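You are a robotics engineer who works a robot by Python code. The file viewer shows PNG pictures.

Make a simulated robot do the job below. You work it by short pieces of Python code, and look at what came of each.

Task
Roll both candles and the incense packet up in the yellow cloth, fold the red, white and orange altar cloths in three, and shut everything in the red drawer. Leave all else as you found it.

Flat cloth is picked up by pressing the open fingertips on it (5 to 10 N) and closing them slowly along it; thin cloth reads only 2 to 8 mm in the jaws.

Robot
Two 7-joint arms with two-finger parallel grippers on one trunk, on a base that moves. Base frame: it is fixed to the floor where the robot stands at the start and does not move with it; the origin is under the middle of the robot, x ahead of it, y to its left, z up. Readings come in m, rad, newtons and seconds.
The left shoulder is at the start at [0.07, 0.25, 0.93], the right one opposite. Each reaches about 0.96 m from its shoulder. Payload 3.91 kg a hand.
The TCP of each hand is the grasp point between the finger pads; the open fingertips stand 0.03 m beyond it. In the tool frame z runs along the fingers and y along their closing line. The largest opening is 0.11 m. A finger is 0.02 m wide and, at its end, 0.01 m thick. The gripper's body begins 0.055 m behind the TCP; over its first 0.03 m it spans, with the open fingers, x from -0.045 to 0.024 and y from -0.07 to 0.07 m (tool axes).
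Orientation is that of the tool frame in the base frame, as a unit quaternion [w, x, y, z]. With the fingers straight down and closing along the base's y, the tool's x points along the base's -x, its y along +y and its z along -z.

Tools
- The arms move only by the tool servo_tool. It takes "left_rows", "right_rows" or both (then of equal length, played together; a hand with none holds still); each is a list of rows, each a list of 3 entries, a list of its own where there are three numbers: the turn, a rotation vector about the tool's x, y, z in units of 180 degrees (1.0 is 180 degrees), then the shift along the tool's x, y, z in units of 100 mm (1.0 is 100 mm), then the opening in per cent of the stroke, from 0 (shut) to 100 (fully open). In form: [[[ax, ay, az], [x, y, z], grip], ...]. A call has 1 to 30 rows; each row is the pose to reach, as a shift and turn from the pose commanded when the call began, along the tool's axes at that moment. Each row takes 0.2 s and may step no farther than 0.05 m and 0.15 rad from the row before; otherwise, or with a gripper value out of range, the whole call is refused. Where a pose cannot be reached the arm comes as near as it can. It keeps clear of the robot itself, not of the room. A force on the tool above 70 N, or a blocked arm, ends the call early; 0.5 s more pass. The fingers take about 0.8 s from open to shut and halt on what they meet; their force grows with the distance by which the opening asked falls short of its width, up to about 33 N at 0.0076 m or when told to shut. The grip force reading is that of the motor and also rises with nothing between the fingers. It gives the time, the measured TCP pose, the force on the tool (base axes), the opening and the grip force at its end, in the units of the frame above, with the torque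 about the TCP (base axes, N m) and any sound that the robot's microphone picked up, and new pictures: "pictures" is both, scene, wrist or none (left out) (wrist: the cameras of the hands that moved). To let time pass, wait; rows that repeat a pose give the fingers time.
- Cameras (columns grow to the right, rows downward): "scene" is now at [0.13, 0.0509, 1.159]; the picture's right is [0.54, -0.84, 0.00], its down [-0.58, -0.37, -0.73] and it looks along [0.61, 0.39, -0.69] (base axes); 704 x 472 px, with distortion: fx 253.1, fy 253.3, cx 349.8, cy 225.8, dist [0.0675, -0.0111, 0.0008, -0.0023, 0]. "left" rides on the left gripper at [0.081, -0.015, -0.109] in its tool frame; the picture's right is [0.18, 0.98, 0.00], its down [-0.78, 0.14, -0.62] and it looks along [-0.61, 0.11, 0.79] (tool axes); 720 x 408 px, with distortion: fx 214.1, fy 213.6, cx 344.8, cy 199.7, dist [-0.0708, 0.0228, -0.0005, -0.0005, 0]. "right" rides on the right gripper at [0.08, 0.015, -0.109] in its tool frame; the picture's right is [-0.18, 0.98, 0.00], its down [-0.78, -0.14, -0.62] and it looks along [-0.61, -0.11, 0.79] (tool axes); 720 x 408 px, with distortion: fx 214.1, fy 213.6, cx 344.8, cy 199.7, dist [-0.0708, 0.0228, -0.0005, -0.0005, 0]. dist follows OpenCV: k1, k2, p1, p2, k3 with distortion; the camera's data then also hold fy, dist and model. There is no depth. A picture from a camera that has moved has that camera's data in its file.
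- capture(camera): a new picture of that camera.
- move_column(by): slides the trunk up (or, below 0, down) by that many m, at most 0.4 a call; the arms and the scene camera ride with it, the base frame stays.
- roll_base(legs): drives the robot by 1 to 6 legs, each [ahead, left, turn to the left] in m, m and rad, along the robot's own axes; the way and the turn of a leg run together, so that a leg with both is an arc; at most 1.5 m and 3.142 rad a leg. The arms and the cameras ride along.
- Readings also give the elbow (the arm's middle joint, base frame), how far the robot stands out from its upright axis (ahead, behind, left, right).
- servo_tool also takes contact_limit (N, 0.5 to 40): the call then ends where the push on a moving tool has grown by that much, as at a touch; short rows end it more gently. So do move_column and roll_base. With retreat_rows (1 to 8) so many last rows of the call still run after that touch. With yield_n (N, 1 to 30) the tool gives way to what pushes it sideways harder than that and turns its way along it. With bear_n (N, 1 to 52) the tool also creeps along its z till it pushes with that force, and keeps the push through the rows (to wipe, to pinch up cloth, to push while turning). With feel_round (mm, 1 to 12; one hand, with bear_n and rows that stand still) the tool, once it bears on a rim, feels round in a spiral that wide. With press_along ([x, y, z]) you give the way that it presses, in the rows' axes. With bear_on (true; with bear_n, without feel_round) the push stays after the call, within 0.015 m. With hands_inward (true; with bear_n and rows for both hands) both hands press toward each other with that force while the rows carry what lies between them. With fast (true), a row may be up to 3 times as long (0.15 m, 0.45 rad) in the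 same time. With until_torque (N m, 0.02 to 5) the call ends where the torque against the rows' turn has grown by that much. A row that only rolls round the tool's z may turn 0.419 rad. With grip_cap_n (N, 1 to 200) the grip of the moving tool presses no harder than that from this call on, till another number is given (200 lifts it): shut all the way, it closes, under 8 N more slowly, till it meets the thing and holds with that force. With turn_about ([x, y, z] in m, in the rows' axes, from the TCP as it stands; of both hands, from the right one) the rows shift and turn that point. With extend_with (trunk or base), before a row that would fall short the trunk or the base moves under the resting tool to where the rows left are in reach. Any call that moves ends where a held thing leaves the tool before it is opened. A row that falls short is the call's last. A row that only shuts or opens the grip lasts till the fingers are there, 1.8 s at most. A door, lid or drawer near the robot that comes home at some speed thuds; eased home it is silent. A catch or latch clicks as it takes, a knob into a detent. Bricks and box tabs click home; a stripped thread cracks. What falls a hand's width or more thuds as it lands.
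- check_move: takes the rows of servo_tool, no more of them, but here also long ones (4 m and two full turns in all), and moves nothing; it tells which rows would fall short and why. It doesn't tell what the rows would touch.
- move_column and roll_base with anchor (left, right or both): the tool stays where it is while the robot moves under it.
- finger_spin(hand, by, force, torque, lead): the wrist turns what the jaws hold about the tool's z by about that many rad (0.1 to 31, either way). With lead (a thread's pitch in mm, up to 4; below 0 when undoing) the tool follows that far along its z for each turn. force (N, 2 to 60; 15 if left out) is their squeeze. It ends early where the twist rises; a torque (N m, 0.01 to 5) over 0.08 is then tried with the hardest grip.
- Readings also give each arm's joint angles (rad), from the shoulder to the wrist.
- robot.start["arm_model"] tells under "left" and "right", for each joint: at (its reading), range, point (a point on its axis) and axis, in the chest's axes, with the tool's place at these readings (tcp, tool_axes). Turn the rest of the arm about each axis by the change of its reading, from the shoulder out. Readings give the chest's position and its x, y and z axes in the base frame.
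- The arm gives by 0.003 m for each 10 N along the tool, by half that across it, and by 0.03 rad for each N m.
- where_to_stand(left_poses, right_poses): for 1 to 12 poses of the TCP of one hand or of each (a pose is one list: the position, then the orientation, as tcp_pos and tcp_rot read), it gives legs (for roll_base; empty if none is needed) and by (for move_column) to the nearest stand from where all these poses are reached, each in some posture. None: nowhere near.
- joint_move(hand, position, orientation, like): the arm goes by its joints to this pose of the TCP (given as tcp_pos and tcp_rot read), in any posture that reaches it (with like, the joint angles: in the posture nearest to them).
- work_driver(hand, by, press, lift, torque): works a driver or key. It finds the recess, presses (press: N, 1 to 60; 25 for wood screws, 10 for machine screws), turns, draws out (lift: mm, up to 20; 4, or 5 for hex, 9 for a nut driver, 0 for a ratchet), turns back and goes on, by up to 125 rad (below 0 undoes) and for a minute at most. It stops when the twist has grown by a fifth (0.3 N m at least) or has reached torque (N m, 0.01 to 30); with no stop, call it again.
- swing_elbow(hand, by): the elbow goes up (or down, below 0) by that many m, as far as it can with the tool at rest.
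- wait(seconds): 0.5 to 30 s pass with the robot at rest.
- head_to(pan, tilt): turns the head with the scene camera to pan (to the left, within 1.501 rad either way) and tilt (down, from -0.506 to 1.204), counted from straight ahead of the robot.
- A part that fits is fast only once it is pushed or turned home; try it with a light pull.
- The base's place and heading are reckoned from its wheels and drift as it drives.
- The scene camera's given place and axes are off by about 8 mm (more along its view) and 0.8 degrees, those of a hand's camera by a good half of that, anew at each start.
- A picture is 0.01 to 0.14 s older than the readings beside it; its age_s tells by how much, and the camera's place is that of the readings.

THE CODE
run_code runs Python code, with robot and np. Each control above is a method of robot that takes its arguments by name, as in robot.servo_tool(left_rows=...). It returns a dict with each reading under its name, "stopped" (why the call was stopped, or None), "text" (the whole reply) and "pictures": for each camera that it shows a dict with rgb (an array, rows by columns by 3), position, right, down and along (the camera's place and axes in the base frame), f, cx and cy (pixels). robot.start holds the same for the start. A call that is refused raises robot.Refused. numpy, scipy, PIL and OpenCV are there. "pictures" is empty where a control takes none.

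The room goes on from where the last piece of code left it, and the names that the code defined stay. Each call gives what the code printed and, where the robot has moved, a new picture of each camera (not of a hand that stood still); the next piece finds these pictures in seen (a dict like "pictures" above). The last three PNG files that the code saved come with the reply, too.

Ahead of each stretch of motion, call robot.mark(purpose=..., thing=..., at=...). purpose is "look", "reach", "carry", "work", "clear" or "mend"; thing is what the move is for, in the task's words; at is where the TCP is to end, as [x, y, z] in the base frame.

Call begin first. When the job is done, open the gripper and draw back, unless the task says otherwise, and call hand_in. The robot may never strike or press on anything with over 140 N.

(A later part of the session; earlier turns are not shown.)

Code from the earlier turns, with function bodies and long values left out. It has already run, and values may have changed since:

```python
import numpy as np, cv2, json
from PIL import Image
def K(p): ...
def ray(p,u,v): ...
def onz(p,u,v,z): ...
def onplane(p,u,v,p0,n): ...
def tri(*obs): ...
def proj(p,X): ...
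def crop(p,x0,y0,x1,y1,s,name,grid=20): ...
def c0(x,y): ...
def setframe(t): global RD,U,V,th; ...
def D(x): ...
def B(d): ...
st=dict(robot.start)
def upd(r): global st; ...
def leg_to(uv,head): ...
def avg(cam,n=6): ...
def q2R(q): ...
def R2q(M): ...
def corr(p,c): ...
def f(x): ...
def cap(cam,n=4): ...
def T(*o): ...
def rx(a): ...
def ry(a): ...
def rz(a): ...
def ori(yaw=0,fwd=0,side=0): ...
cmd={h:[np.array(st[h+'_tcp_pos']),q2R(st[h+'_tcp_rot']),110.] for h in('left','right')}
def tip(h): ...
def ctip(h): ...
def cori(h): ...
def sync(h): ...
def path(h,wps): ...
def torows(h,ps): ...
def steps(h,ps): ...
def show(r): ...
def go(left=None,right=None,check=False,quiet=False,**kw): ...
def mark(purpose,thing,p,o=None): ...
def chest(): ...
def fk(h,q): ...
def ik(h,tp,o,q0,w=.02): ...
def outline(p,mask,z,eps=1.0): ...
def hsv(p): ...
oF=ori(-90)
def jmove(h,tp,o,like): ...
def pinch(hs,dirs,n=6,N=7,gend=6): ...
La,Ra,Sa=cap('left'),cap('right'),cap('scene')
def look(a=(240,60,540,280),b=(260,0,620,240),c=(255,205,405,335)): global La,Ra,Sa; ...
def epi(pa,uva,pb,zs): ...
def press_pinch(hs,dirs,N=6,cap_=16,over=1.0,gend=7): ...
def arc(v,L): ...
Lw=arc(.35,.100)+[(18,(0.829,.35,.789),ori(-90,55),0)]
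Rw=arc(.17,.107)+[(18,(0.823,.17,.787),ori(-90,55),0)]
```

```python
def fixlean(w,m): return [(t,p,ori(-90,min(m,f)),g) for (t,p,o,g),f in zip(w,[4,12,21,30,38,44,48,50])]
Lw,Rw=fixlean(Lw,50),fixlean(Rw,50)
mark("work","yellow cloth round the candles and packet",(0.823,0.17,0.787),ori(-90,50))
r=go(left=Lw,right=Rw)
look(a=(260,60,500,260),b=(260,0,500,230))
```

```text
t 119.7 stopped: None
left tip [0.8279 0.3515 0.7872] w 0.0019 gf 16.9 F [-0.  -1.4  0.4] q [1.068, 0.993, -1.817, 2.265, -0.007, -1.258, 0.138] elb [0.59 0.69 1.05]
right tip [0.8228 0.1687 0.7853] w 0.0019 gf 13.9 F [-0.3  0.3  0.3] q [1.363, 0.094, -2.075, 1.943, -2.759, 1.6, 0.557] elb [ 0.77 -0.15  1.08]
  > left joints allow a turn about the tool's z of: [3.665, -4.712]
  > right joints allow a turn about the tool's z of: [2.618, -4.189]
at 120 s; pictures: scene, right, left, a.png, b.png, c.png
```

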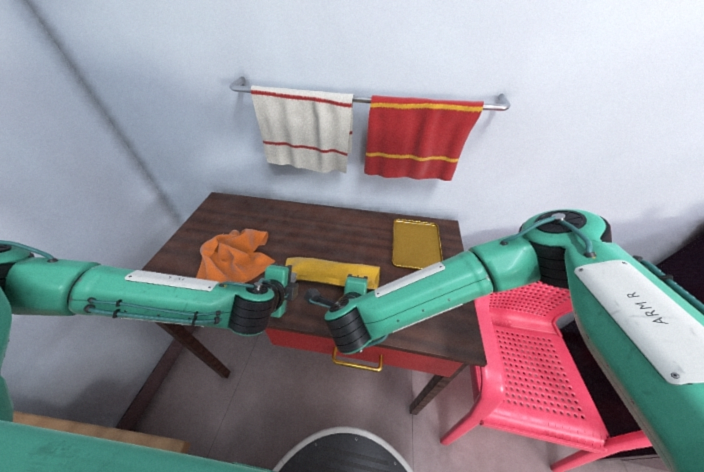

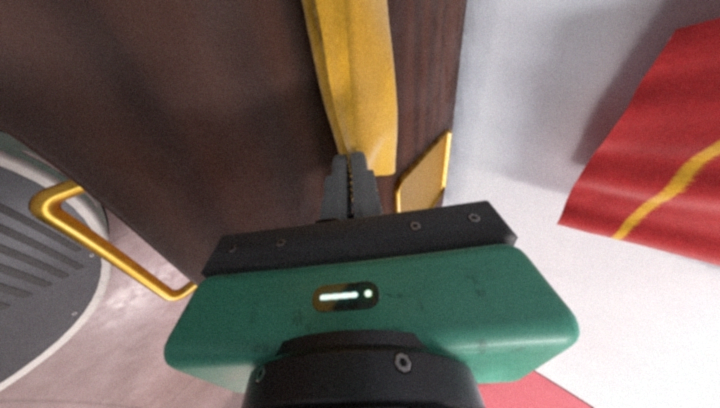

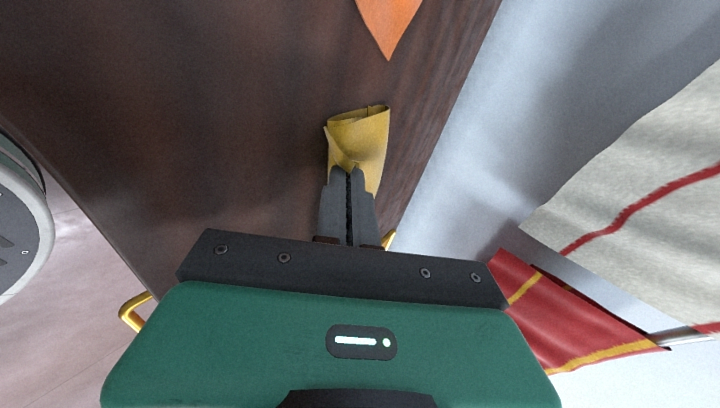

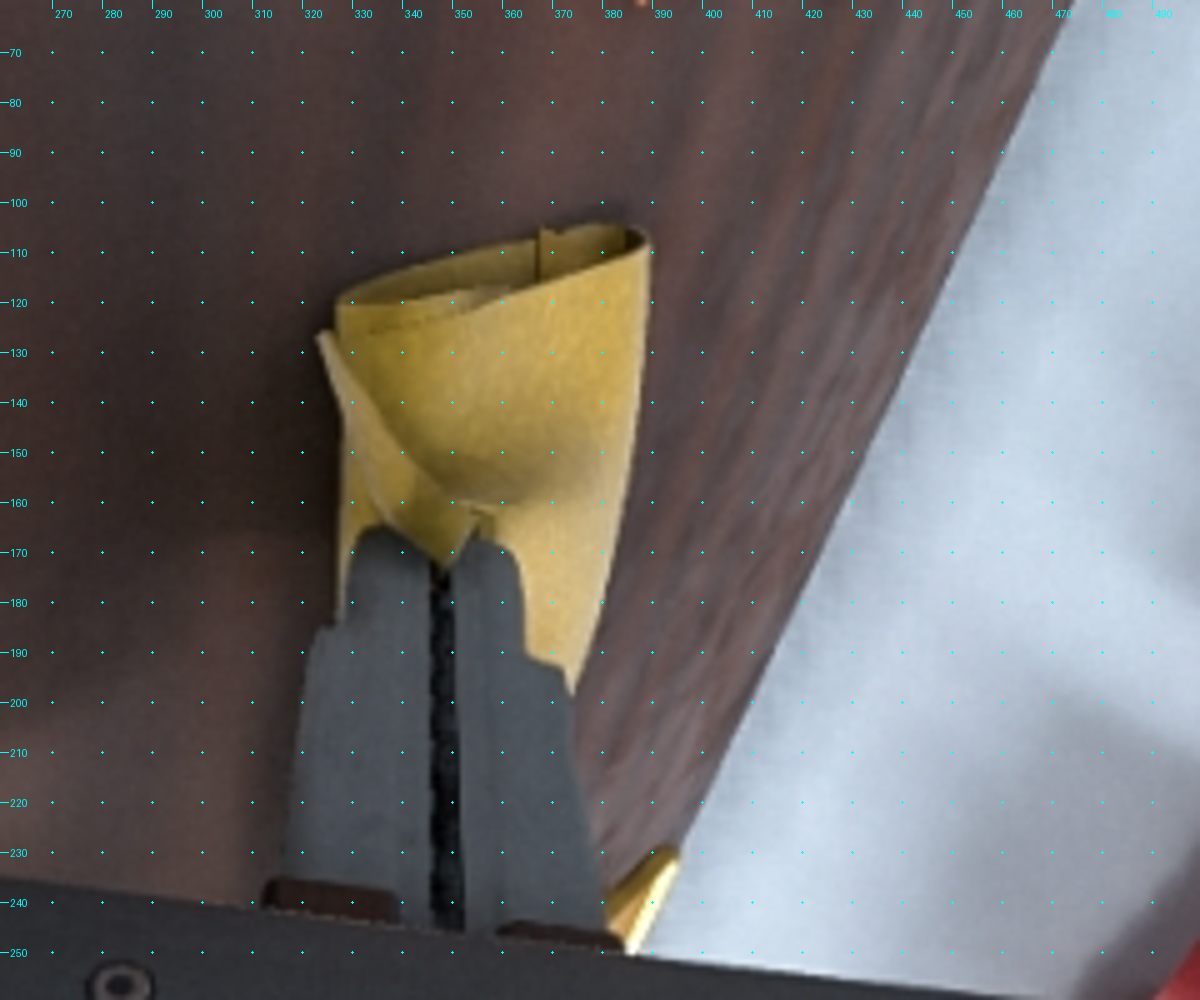

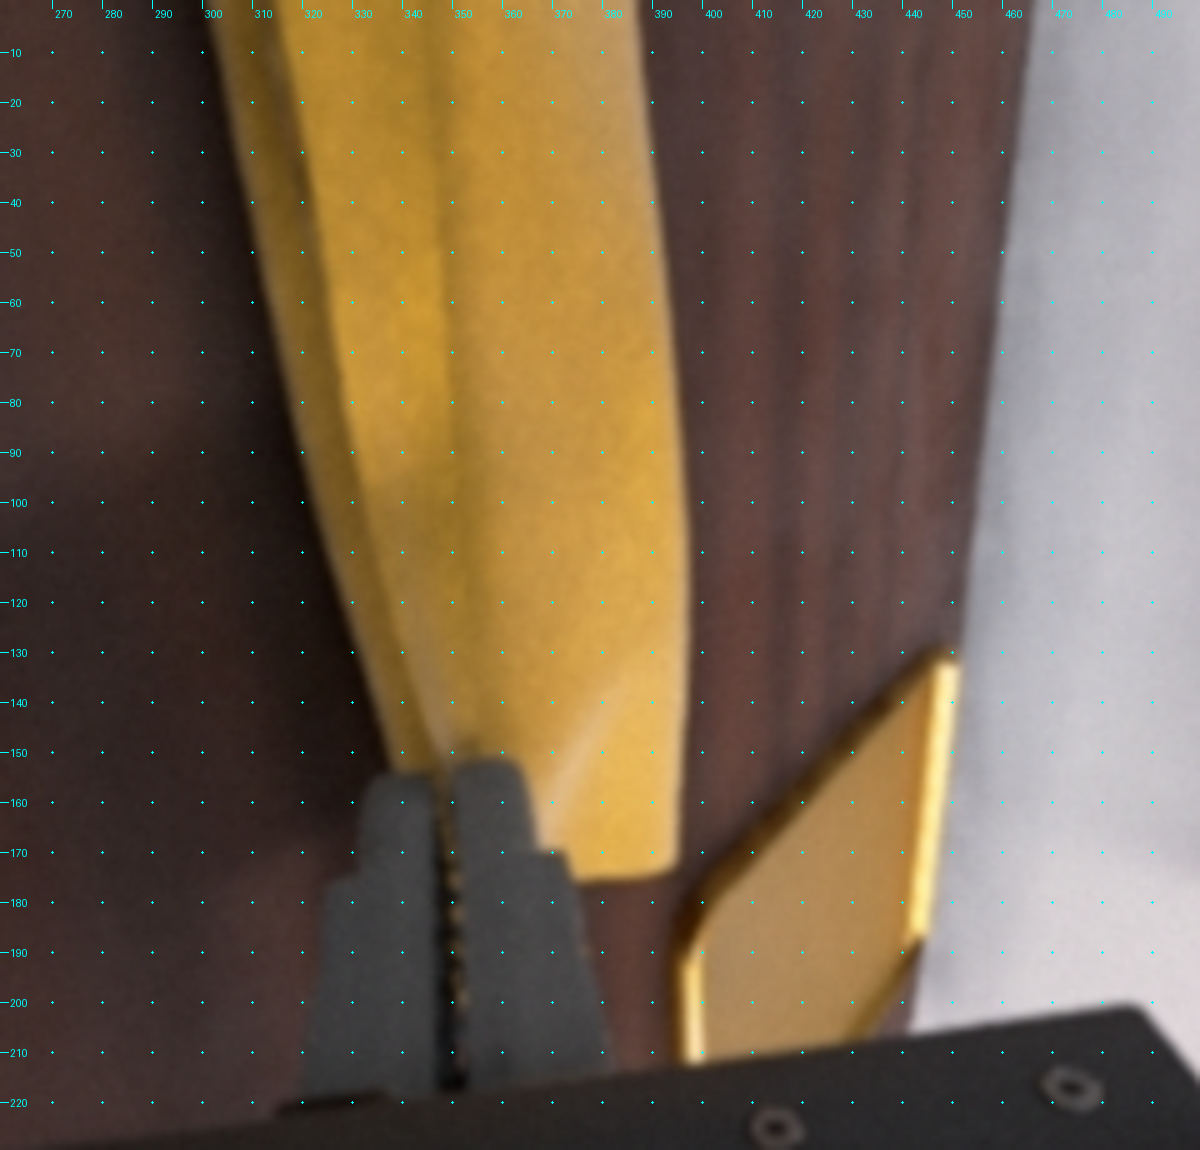

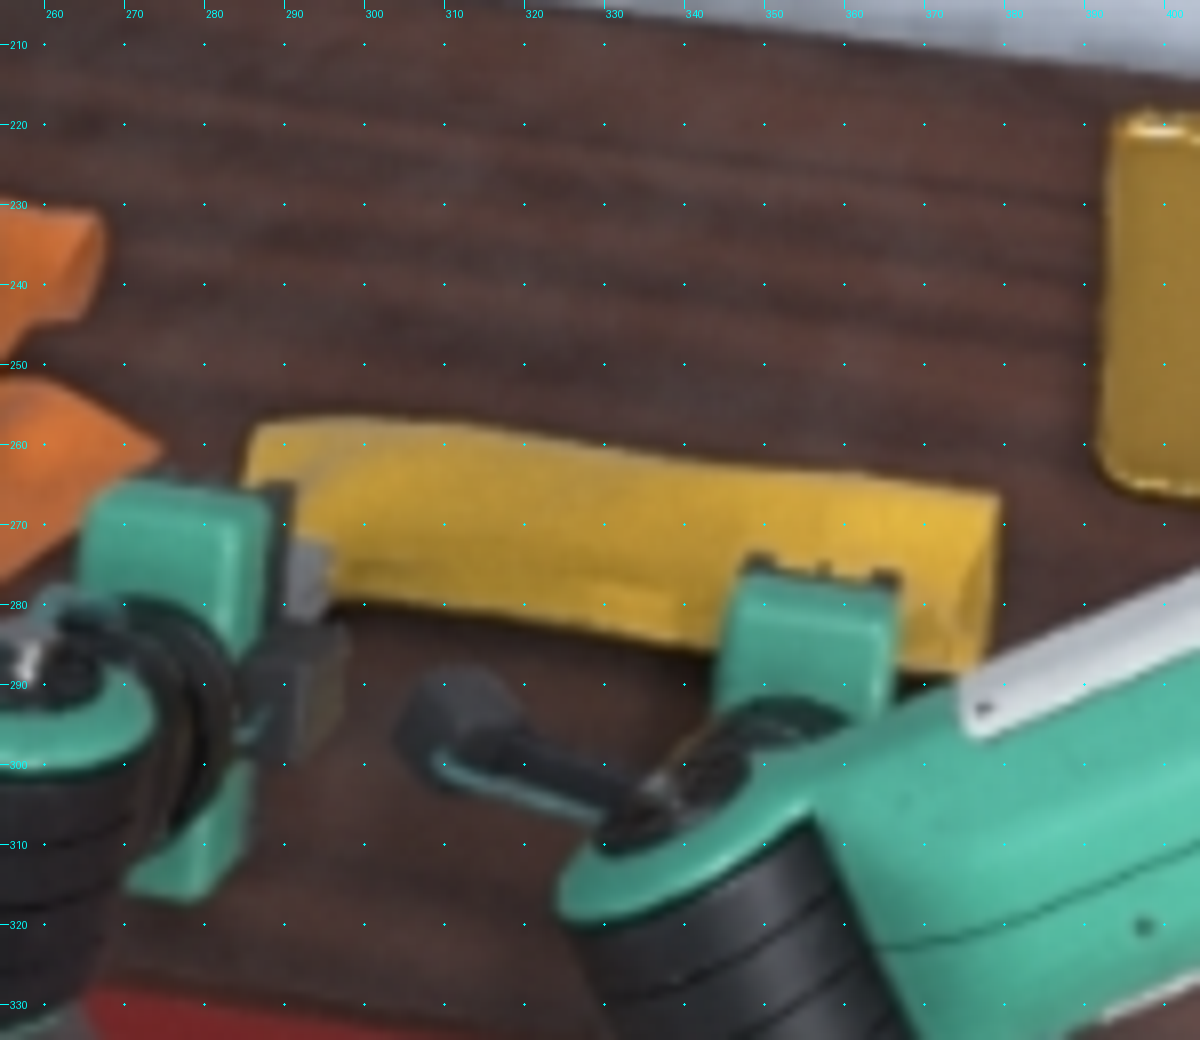

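```python
o6=ori(-90,50)
mark("work","yellow cloth round the candles and packet",(0.815,0.17,0.774),o6)
go(left=[(4,(0.821,.35,.776),o6,0)],right=[(4,(0.815,.17,.775),o6,0)],quiet=True)
La1,Ra1=cap('left'),cap('right')
mark("clear","yellow cloth",(0.78,0.17,0.83),ori(-90,25))
r=go(left=[(2,(0.825,.35,.782),None,16),(5,(0.80,.35,.80),ori(-90,44),20),(10,(0.79,.37,.85),ori(-90,22),30)],
     right=[(2,(0.819,.17,.781),None,16),(5,(0.795,.17,.80),ori(-90,44),20),(10,(0.80,.18,.85),ori(-90,22),50)])
look(a=(280,40,520,260),b=(280,0,520,230))
```

```text
t 124.1 stopped: None
left tip [0.7894 0.3717 0.849 ] w 0.03 gf 0.1 F [ 0.2 -0.4  0.5] q [1.349, 1.087, -1.709, 2.332, 0.883, -1.306, -0.209] elb [0.58 0.72 1.12]
right tip [0.7994 0.1788 0.8476] w 0.0496 gf 0.1 F [-0.2 -0.4  0.3] q [1.443, 0.178, -1.768, 1.943, -2.142, 1.506, 0.258] elb [ 0.77 -0.18  1.12]
  > left joints allow a turn about the tool's z of: [3.142, -4.014]
  > right joints allow a turn about the tool's z of: [3.316, -3.491]
at 124 s; pictures: scene, right, left, a.png, b.png, c.png
```

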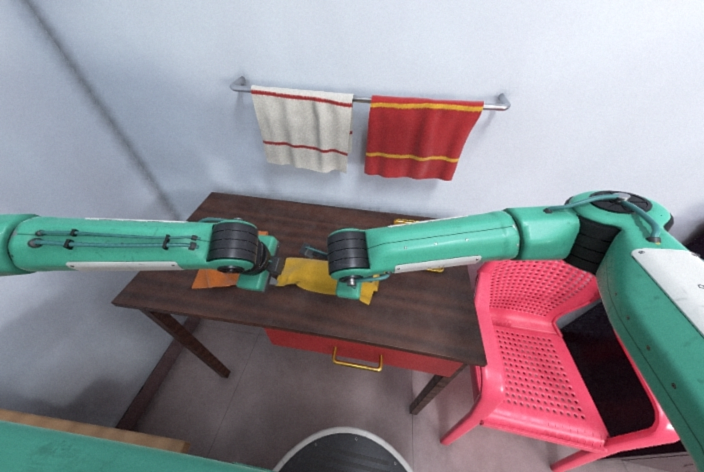

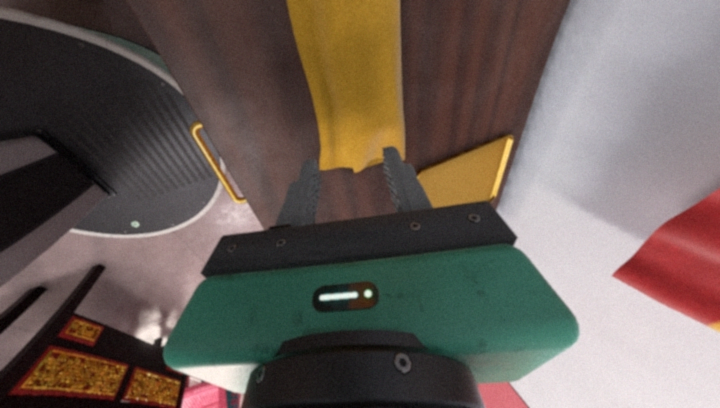

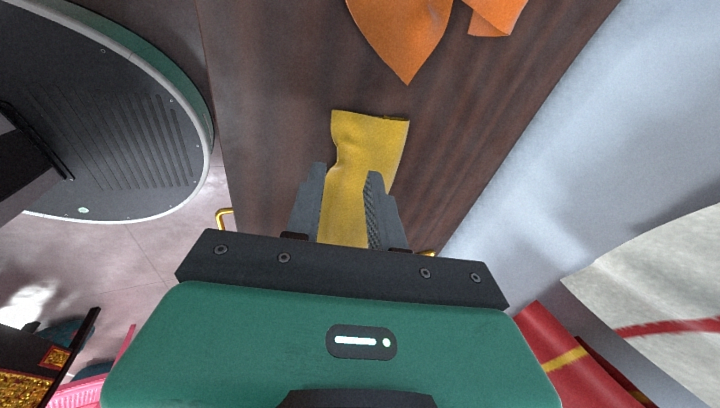

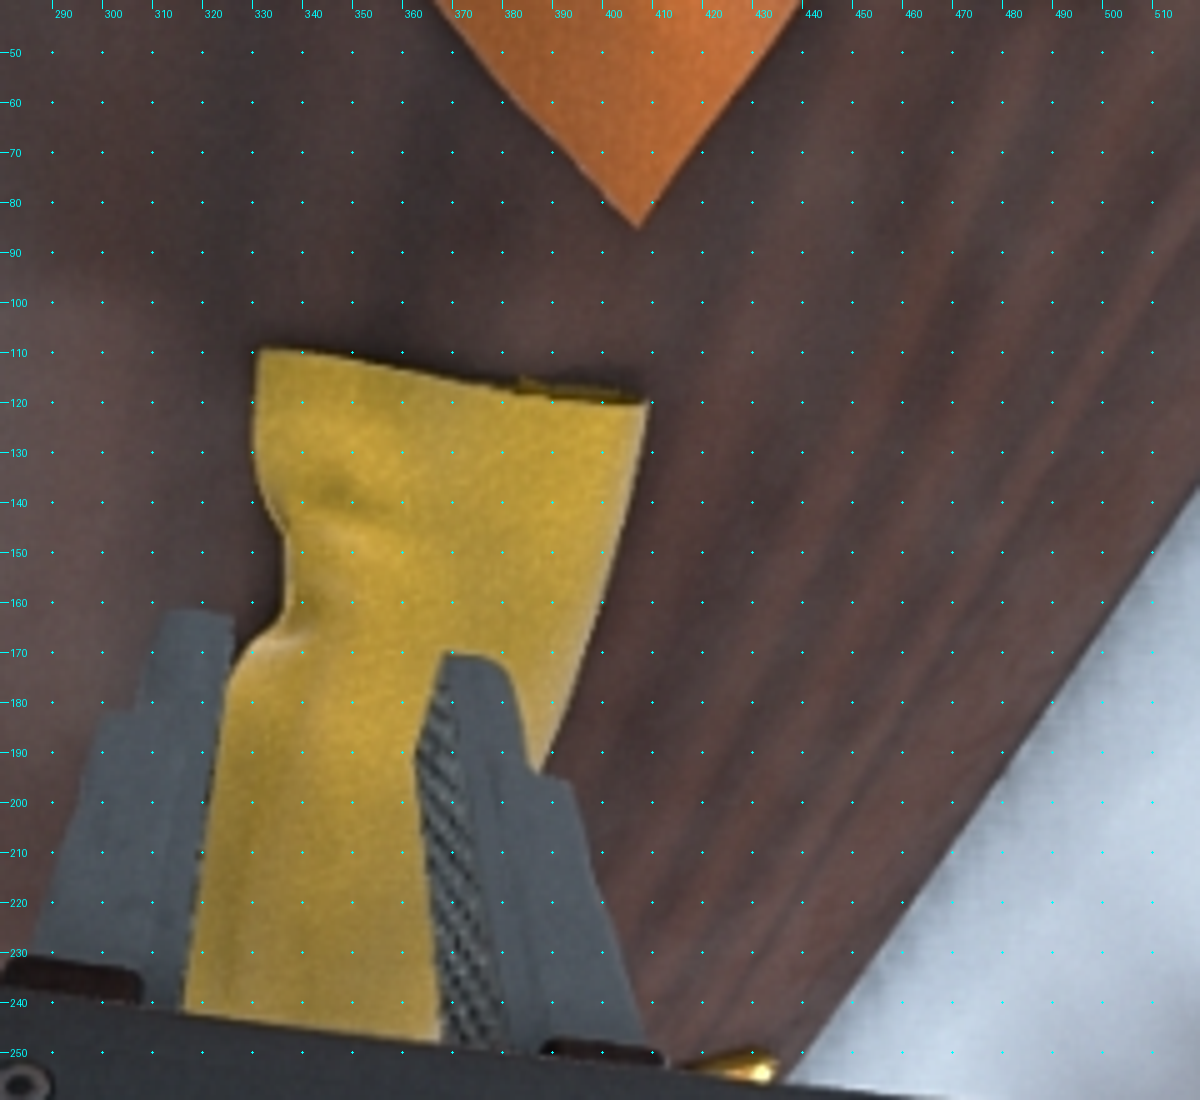

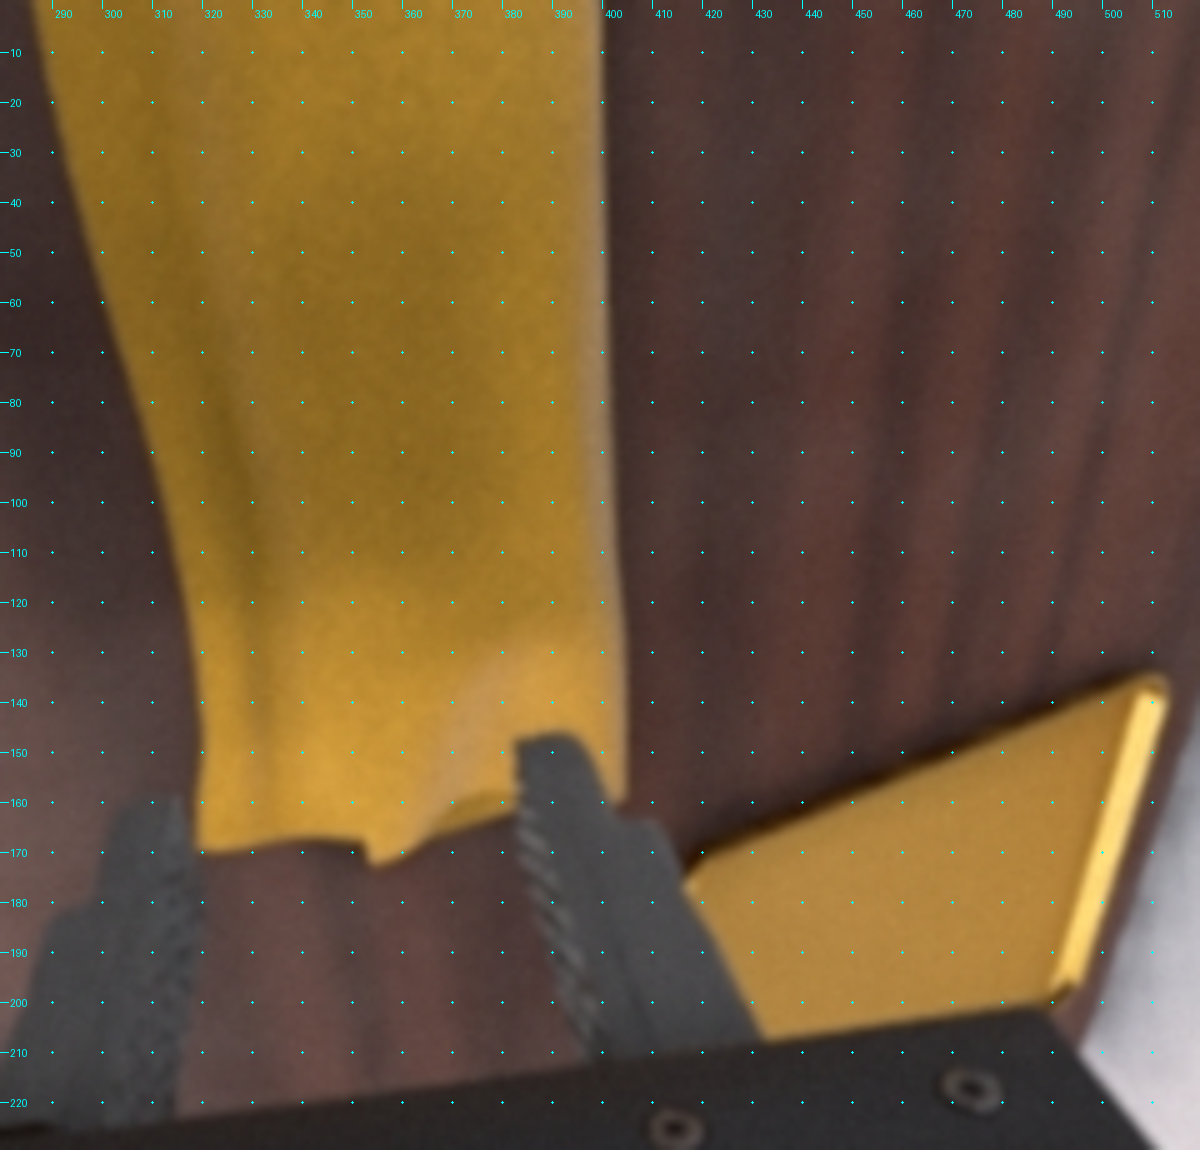

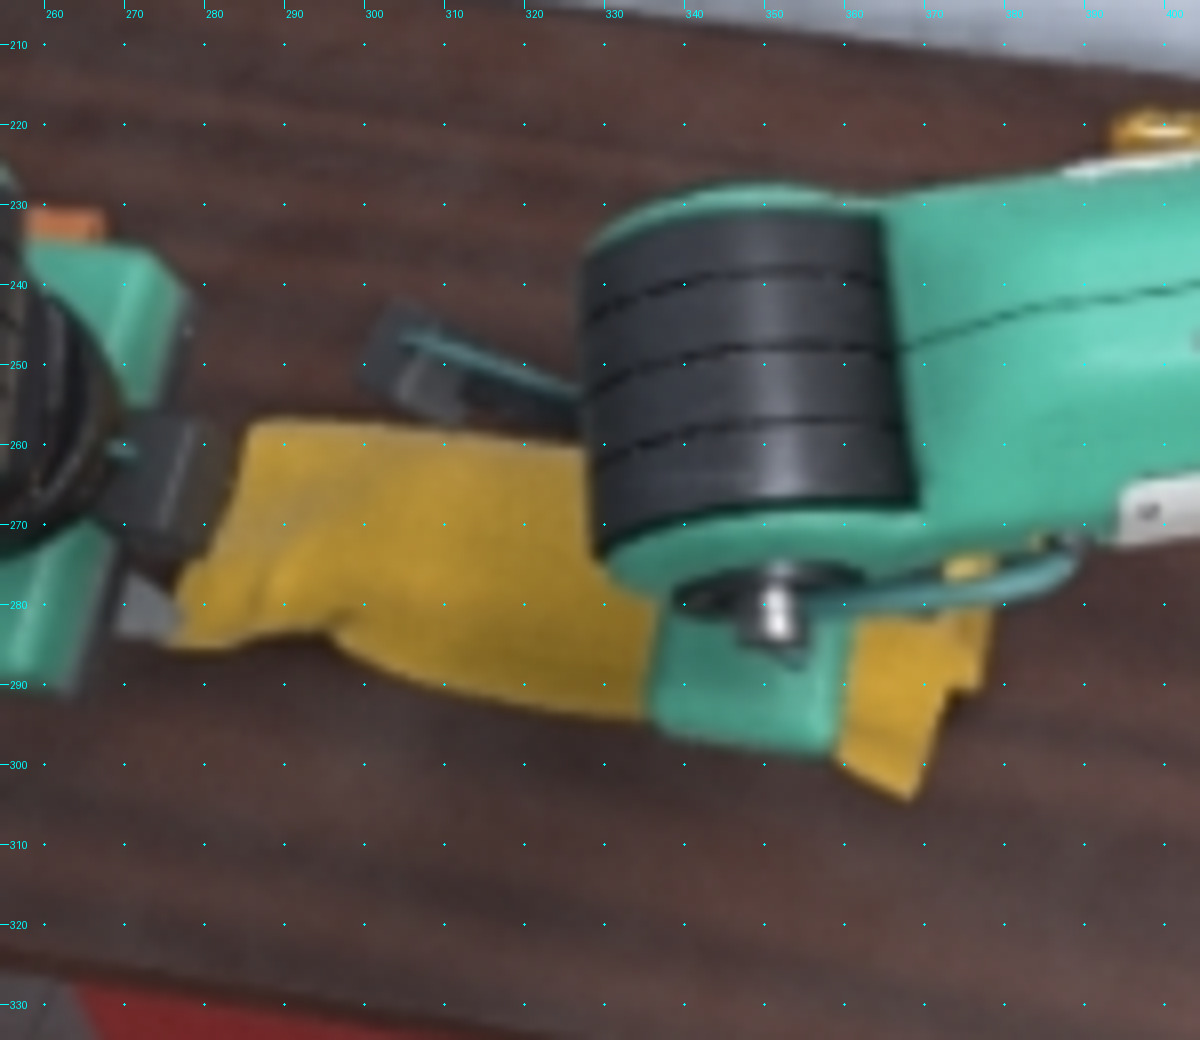

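```python
print('far side',[D(onz(Ra,*uv,.779)) for uv in [(400,10),(404,120)]],[D(onz(La,*uv,.779)) for uv in [(409,121),(396,170),(367,245)]])
print('tail',[D(onz(Ra,*uv,.764)) for uv in [(287,5),(305,70),(319,135),(319,170)]],[D(onz(La,*uv,.766)) for uv in [(331,109),(336,155),(324,180),(316,240)]])
print('inner fold R',D(onz(Ra,353,172,.772)))
qr=np.array(st['right_joint angles'])
def fkpath(h,q1,q2,n=7):
    for t in np.linspace(0,1,n):
        p,M,pts=fk(h,q1+(q2-q1)*t);print('   tip',D(p+M[:,2]*.03).round(2),'cam',D(p+M@[.09,0,-.11]).round(2),'wrist',D(pts[5]).round(2),'elb',D(pts[3]).round(2))
for tp,f in [((0.88,-0.05,0.98),70),((0.9,-0.04,0.95),90)]:
    q2,e,el=ik('right',tp,ori(90,f),np.array([1.1,0.7,-1.6,2.0,0.1,-1.0,0.2]));print(q2,e,el);fkpath('right',qr,q2)
q=q2
for tp,f in [((1.10,-0.025,0.98),130),((0.9,-0.025,1.1),80),((0.72,-0.1,0.8),30),((0.8,-0.1,0.78),-40)]:
    q,e,el=ik('right',tp,ori(90,f),q);print('R',q,round(e,4),el)
q=np.array(st['left_joint angles'])
for tp,f in [((0.9,0.2,0.95),90),((1.10,0.165,0.98),130),((0.9,0.165,1.1),80),((0.72,0.09,0.8),30),((0.8,0.09,0.78),-40)]:
    q,e,el=ik('left',tp,ori(-90,f),q);print('L',q,round(e,4),el)
```

```text
far side [array([0.893 , 0.2646, 0.779 ]), array([0.8937, 0.1645, 0.779 ])] [array([0.8941, 0.3925, 0.779 ]), array([0.9007, 0.3278, 0.779 ]), array([0.8979, 0.1772, 0.779 ])]
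tail [array([0.7985, 0.2837, 0.764 ]), array([0.7992, 0.236 , 0.764 ]), array([0.796 , 0.1727, 0.764 ]), array([0.7849, 0.1321, 0.764 ])] [array([0.8051, 0.3953, 0.766 ]), array([0.8186, 0.3441, 0.766 ]), array([0.8082, 0.3103, 0.766 ]), array([0.8085, 0.1989, 0.766 ])]
inner fold R [0.8236 0.1178 0.772 ]
[ 1.2324  0.8525 -1.6095  2.3843 -0.019  -1.5275  0.024 ] 0.00016627109354418993 [ 0.6427 -0.4186  1.0763]
   tip [0.8  0.18 0.85] cam [0.75 0.27 0.98] wrist [0.72 0.18 1.05] elb [ 0.77 -0.18  1.11]
   tip [0.7  0.23 0.85] cam [0.72 0.25 1.02] wrist [0.72 0.14 1.05] elb [ 0.76 -0.23  1.1 ]
   tip [0.65 0.27 0.94] cam [0.73 0.22 1.07] wrist [0.72 0.1  1.05] elb [ 0.75 -0.27  1.09]
   tip [0.69 0.28 1.04] cam [0.78 0.15 1.1 ] wrist [0.71 0.06 1.05] elb [ 0.73 -0.31  1.08]
   tip [0.79 0.22 1.08] cam [0.81 0.05 1.09] wrist [0.7  0.02 1.05] elb [ 0.7  -0.35  1.08]
   tip [0.88 0.1  1.05] cam [ 0.81 -0.05  1.05] wrist [ 0.69 -0.02  1.05] elb [ 0.67 -0.39  1.08]
   tip [ 0.88 -0.05  0.98] cam [ 0.75 -0.14  1.03] wrist [ 0.67 -0.05  1.06] elb [ 0.64 -0.42  1.08]
[ 1.0285  0.7929 -1.6756  2.2146 -0.6186 -1.4847  0.1472] 0.00023770123897273236 [ 0.632  -0.4015  1.0154]
   tip [0.8  0.18 0.85] cam [0.75 0.27 0.98] wrist [0.72 0.18 1.05] elb [ 0.77 -0.18  1.11]
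   tip [0.71 0.23 0.83] cam [0.72 0.26 1.  ] wrist [0.72 0.14 1.03] elb [ 0.76 -0.22  1.09]
   tip [0.67 0.28 0.89] cam [0.74 0.22 1.03] wrist [0.72 0.1  1.02] elb [ 0.75 -0.26  1.07]
   tip [0.7  0.28 0.97] cam [0.78 0.16 1.05] wrist [0.72 0.07 1.  ] elb [ 0.72 -0.3   1.05]
   tip [0.79 0.23 1.02] cam [0.81 0.07 1.03] wrist [0.71 0.03 0.98] elb [ 0.7  -0.34  1.03]
   tip [0.87 0.12 1.01] cam [ 0.81 -0.04  0.99] wrist [ 0.7  -0.01  0.96] elb [ 0.67 -0.37  1.02]
   tip [ 0.9  -0.04  0.95] cam [ 0.76 -0.13  0.95] wrist [ 0.68 -0.04  0.95] elb [ 0.63 -0.4   1.02]
R [ 1.1634  0.4134 -1.8102  1.2405 -1.1596 -1.4694  0.7774] 0.0005 [ 0.7227 -0.2738  1.0168]
R [ 1.5628  0.7683 -1.672   2.3911  0.0949 -1.6085  0.0758] 0.0005 [ 0.6821 -0.3944  1.165 ]
R [ 1.2382  0.9979 -1.9333  2.4633  0.412  -1.3691  0.1189] 0.0343 [ 0.5978 -0.4564  1.0867]
R [ 1.1252  0.6375 -1.4622  1.4532  1.7453 -1.8513 -0.723 ] 0.0005 [ 0.6824 -0.3528  1.0277]
L [ 1.2258  0.5341 -1.8871  2.1388 -0.4941 -1.7164  0.2333] 0.0005 [0.7161 0.5564 1.0444]
L [ 1.268   0.1786 -2.0277  1.1303 -0.9218 -1.6056  0.7596] 0.0004 [0.7606 0.4224 1.0431]
L [ 1.6042  0.454  -1.7026  2.2644  0.1526 -1.7913  0.1541] 0.0004 [0.7531 0.5265 1.1796]
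L [ 1.1019  0.2242 -1.7397  2.1503  0.5469 -1.791   0.3268] 0.0001 [0.7348 0.4388 0.9887]
L [ 0.9798  0.0922 -1.2028  1.1822  1.5283 -1.9571 -0.4659] 0.0005 [0.7205 0.3874 0.953 ]
at 124 s; pictures: none, as the robot has not moved
```

```python
Lw=[(6,(0.855,0.275,0.84),ori(-90,5),86),(9,(0.862,0.257,0.812),oF,86),(14,(0.862,0.257,0.7695),None,86)]
Rw=[(8,(0.84,0.0,0.93),ori(-90,25),40),(14,(0.84,-0.1,0.97),None,40)]
go(left=Lw,right=Rw,check=True)
mark("reach","yellow roll",(0.862,0.257,0.7695),oF)
r=go(left=Lw,right=Rw)
look(a=(220,0,480,240),b=None)
```

```text
left steps 0.027 0.049
right steps 0.033 0.007
every row is in reach
t 128.0 stopped: None
left tip [0.8603 0.2574 0.7673] w 0.0858 gf 0.1 F [-0.1  0.3  0.1] q [1.288, 0.618, -1.682, 1.761, 1.288, -1.353, -0.38] elb [0.71 0.58 1.08]
right tip [ 0.8409 -0.1014  0.9682] w 0.0392 gf 0.0 F [-0.1 -0.5  0.2] q [1.676, 0.974, -1.7, 2.264, -1.976, 1.381, -0.239] elb [ 0.62 -0.45  1.2 ]
  > left joints allow a turn about the tool's z of: [2.618, -3.491]
  > right joints allow a turn about the tool's z of: [3.316, -2.793]
at 128 s; pictures: scene, right, left, a.png, c.png
```

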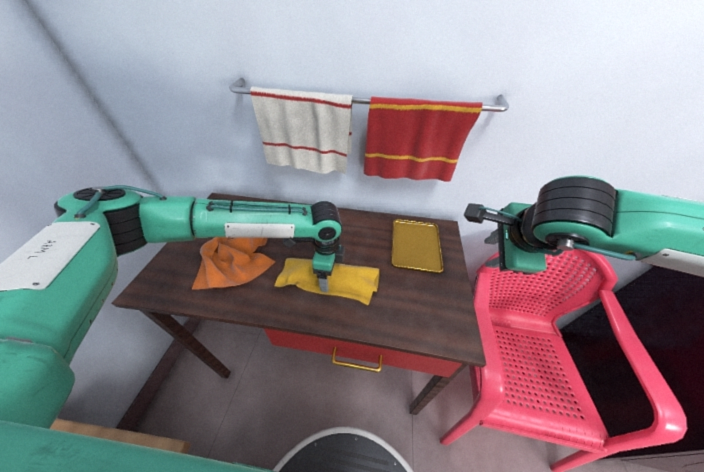

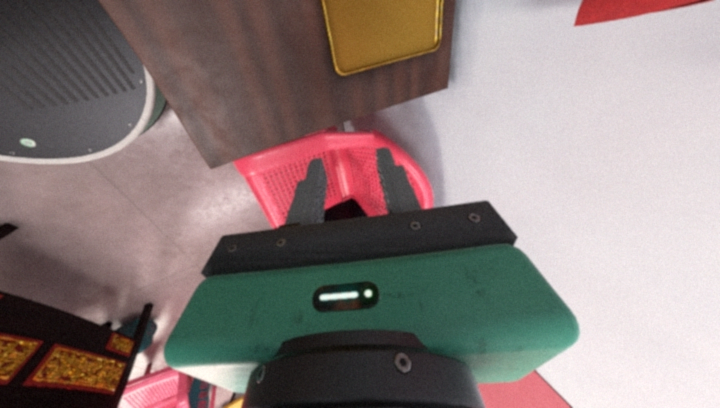

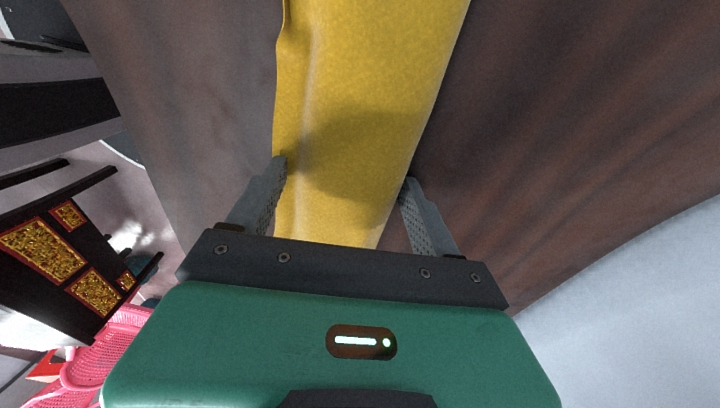

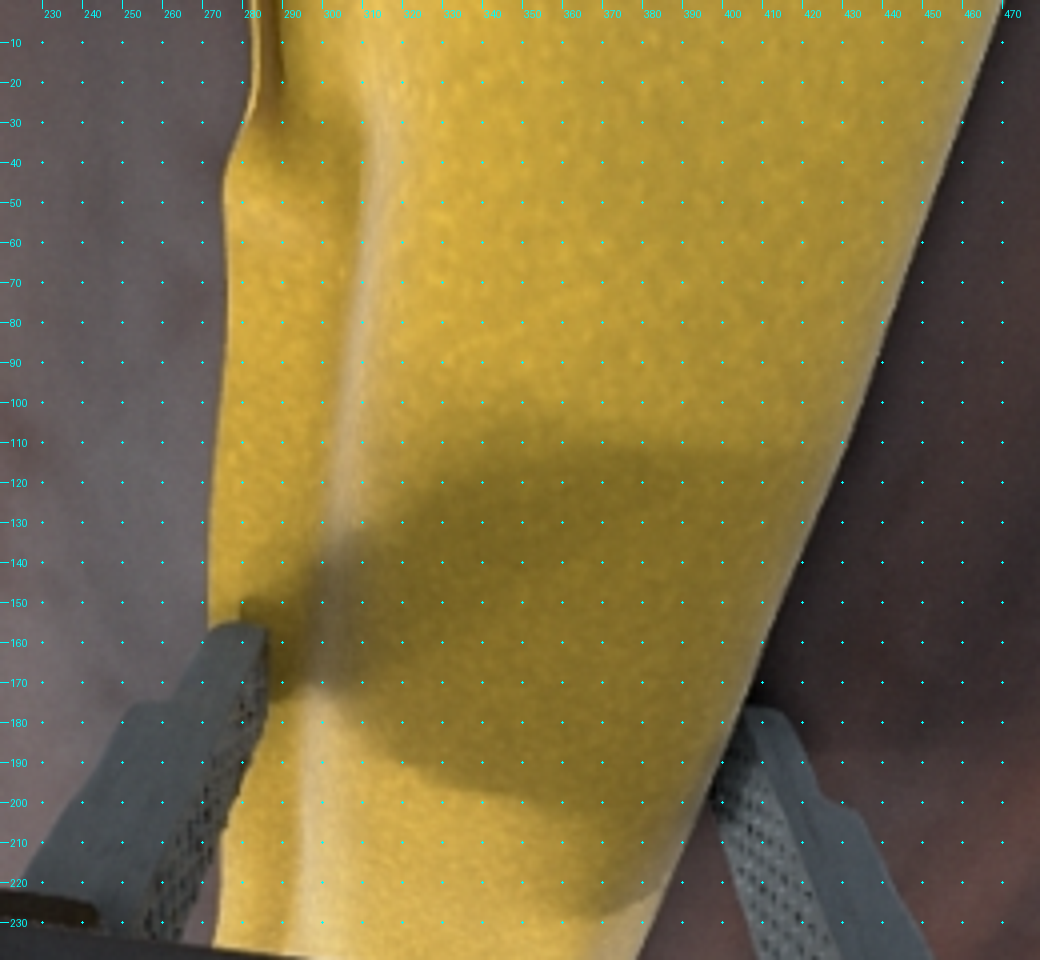

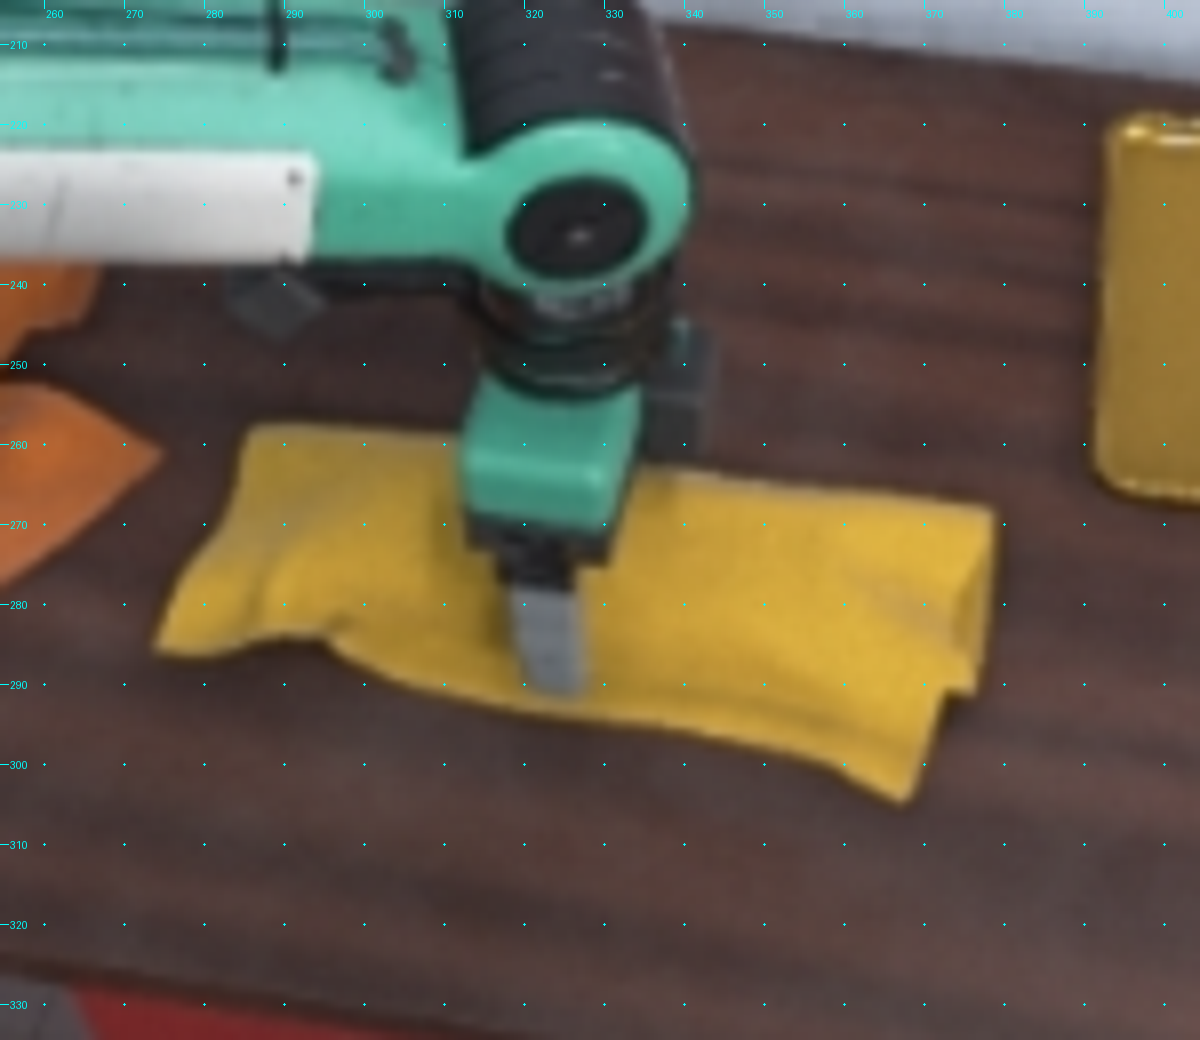

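```python
sync('left')
mark("work","yellow roll",(1.05,0.257,0.80),ori(-90,45))
r=go(left=[(2,(0.862,0.257,0.7675),None,72),(3,None,None,0)],grip_cap_n=15)
Lw=[(4,(0.875,0.257,0.81),ori(-90,8),0),(13,(1.02,0.257,0.825),ori(-90,45),0),(16,(1.055,0.257,0.808),None,0)]
go(left=Lw,check=True)
if st['left_grip_width']>.05:
    r=go(left=Lw)
look(a=(220,0,480,240),b=None,c=(270,180,420,300))
```

```text
t 130.0 stopped: None
left tip [0.8626 0.2575 0.7685] w 0.0636 gf 12.8 F [ 0.3 -0.3  1.8] q [1.288, 0.616, -1.679, 1.754, 1.295, -1.354, -0.389] elb [0.71 0.58 1.08]
right tip [ 0.8408 -0.1011  0.9682] w 0.0392 gf 0.0 F [-0.1 -0.4  0.1] q [1.676, 0.972, -1.7, 2.264, -1.976, 1.381, -0.237] elb [ 0.62 -0.45  1.2 ]
  > left joints allow a turn about the tool's z of: [2.618, -3.491]
left steps 0.018 0.072
every row is in reach
t 131.3 stopped: stopped in row 4 (left hand): the held thing left the tool; the commanded pose is now the measured one
left tip [0.8711 0.2573 0.8037] w 0.0425 gf 0.1 F [0.  0.  0.5] q [1.353, 0.648, -1.681, 1.852, 1.222, -1.354, -0.312] elb [0.71 0.59 1.1 ]
right tip [ 0.8407 -0.101   0.9683] w 0.0392 gf 0.1 F [-0.2 -0.4  0.2] q [1.681, 0.974, -1.695, 2.264, -1.969, 1.386, -0.241] elb [ 0.62 -0.45  1.19]
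  > left joints allow a turn about the tool's z of: [2.793, -3.84]
  > stopped in row 4 (left hand): the held thing left the tool; the commanded pose is now the measured one
at 132 s; pictures: scene, left, a.png, c.png
```

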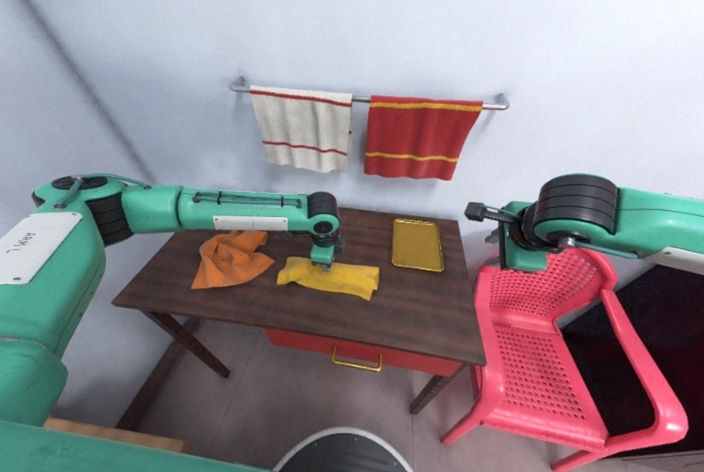

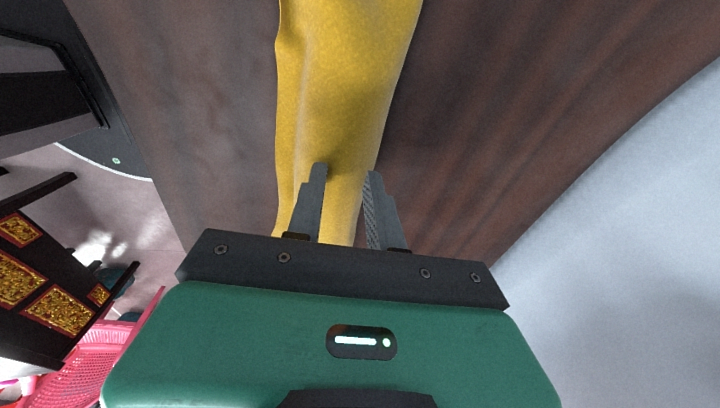

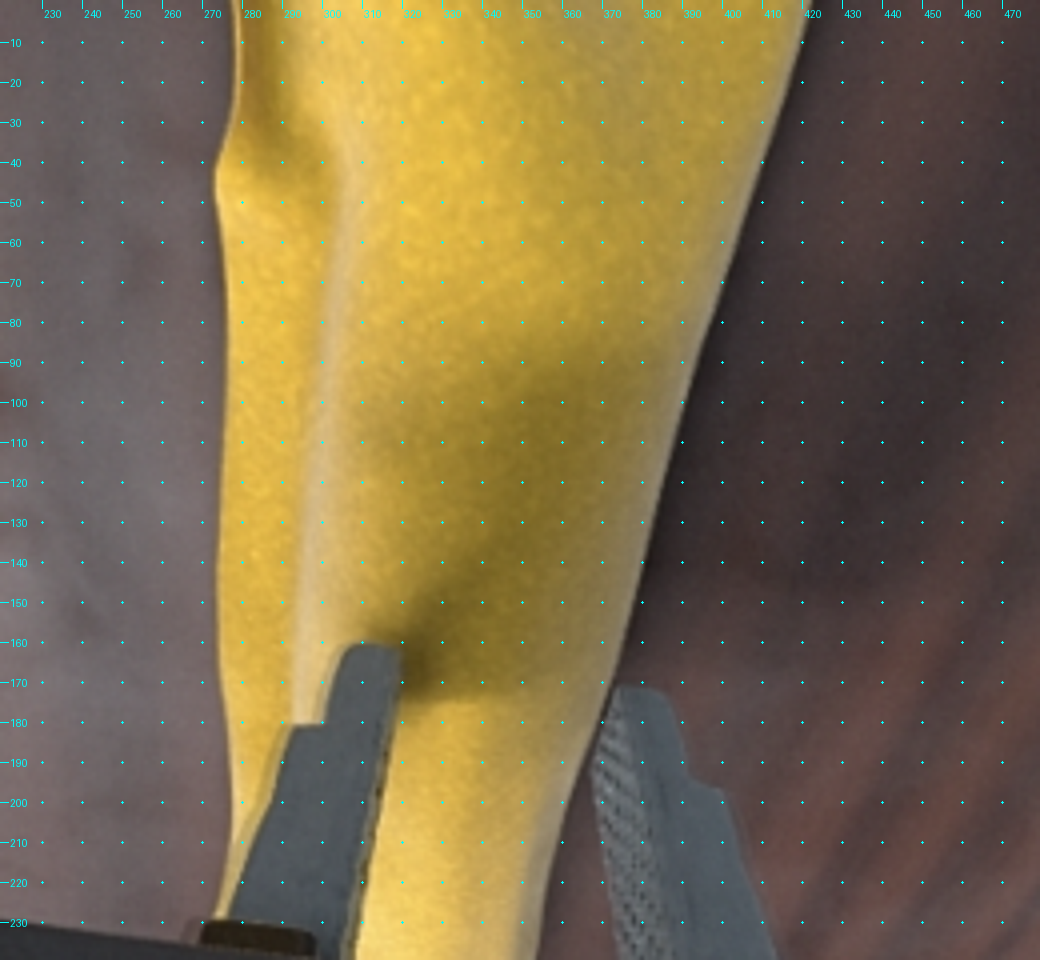

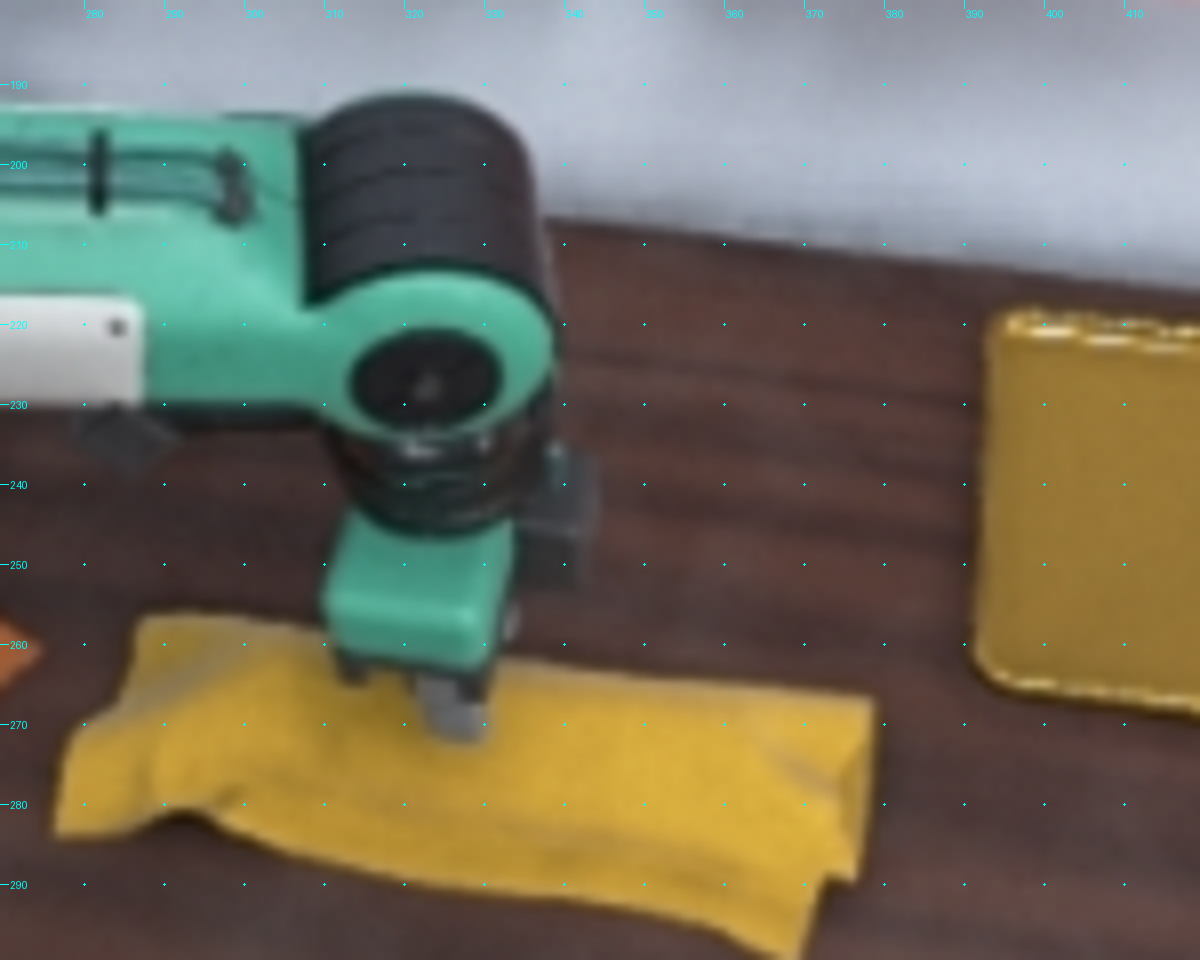

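```python
for z in(.775,.785):
    print(z,'far',[D(onz(La,*uv,z)).round(3) for uv in [(420,5),(400,65),(385,120),(372,175),(355,225)]])
    print(z,'near',[D(onz(La,*uv,z)).round(3) for uv in [(305,45),(297,100),(293,170)]])
print('tail',[D(onz(La,*uv,.764)).round(3) for uv in [(278,10),(273,45),(275,100),(274,160),(277,205)]])
Ra=cap('right');Image.fromarray(Ra['rgb']).resize((1440,816),Image.BICUBIC).save('b.png')
crop(Sa,265,240,395,315,9,'c.png',10)
```

```text
0.775 far [array([0.905, 0.365, 0.775]), array([0.903, 0.332, 0.775]), array([0.903, 0.294, 0.775]), array([0.905, 0.243, 0.775]), array([0.903, 0.177, 0.775])]
0.775 near [array([0.838, 0.333, 0.775]), array([0.835, 0.299, 0.775]), array([0.834, 0.24 , 0.775])]
0.785 far [array([0.901, 0.364, 0.785]), array([0.899, 0.333, 0.785]), array([0.899, 0.296, 0.785]), array([0.902, 0.249, 0.785]), array([0.899, 0.187, 0.785])]
0.785 near [array([0.838, 0.333, 0.785]), array([0.835, 0.301, 0.785]), array([0.834, 0.246, 0.785])]
tail [array([0.82 , 0.348, 0.764]), array([0.817, 0.329, 0.764]), array([0.818, 0.294, 0.764]), array([0.816, 0.242, 0.764]), array([0.818, 0.19 , 0.764])]
at 133 s; pictures: b.png, c.png
```

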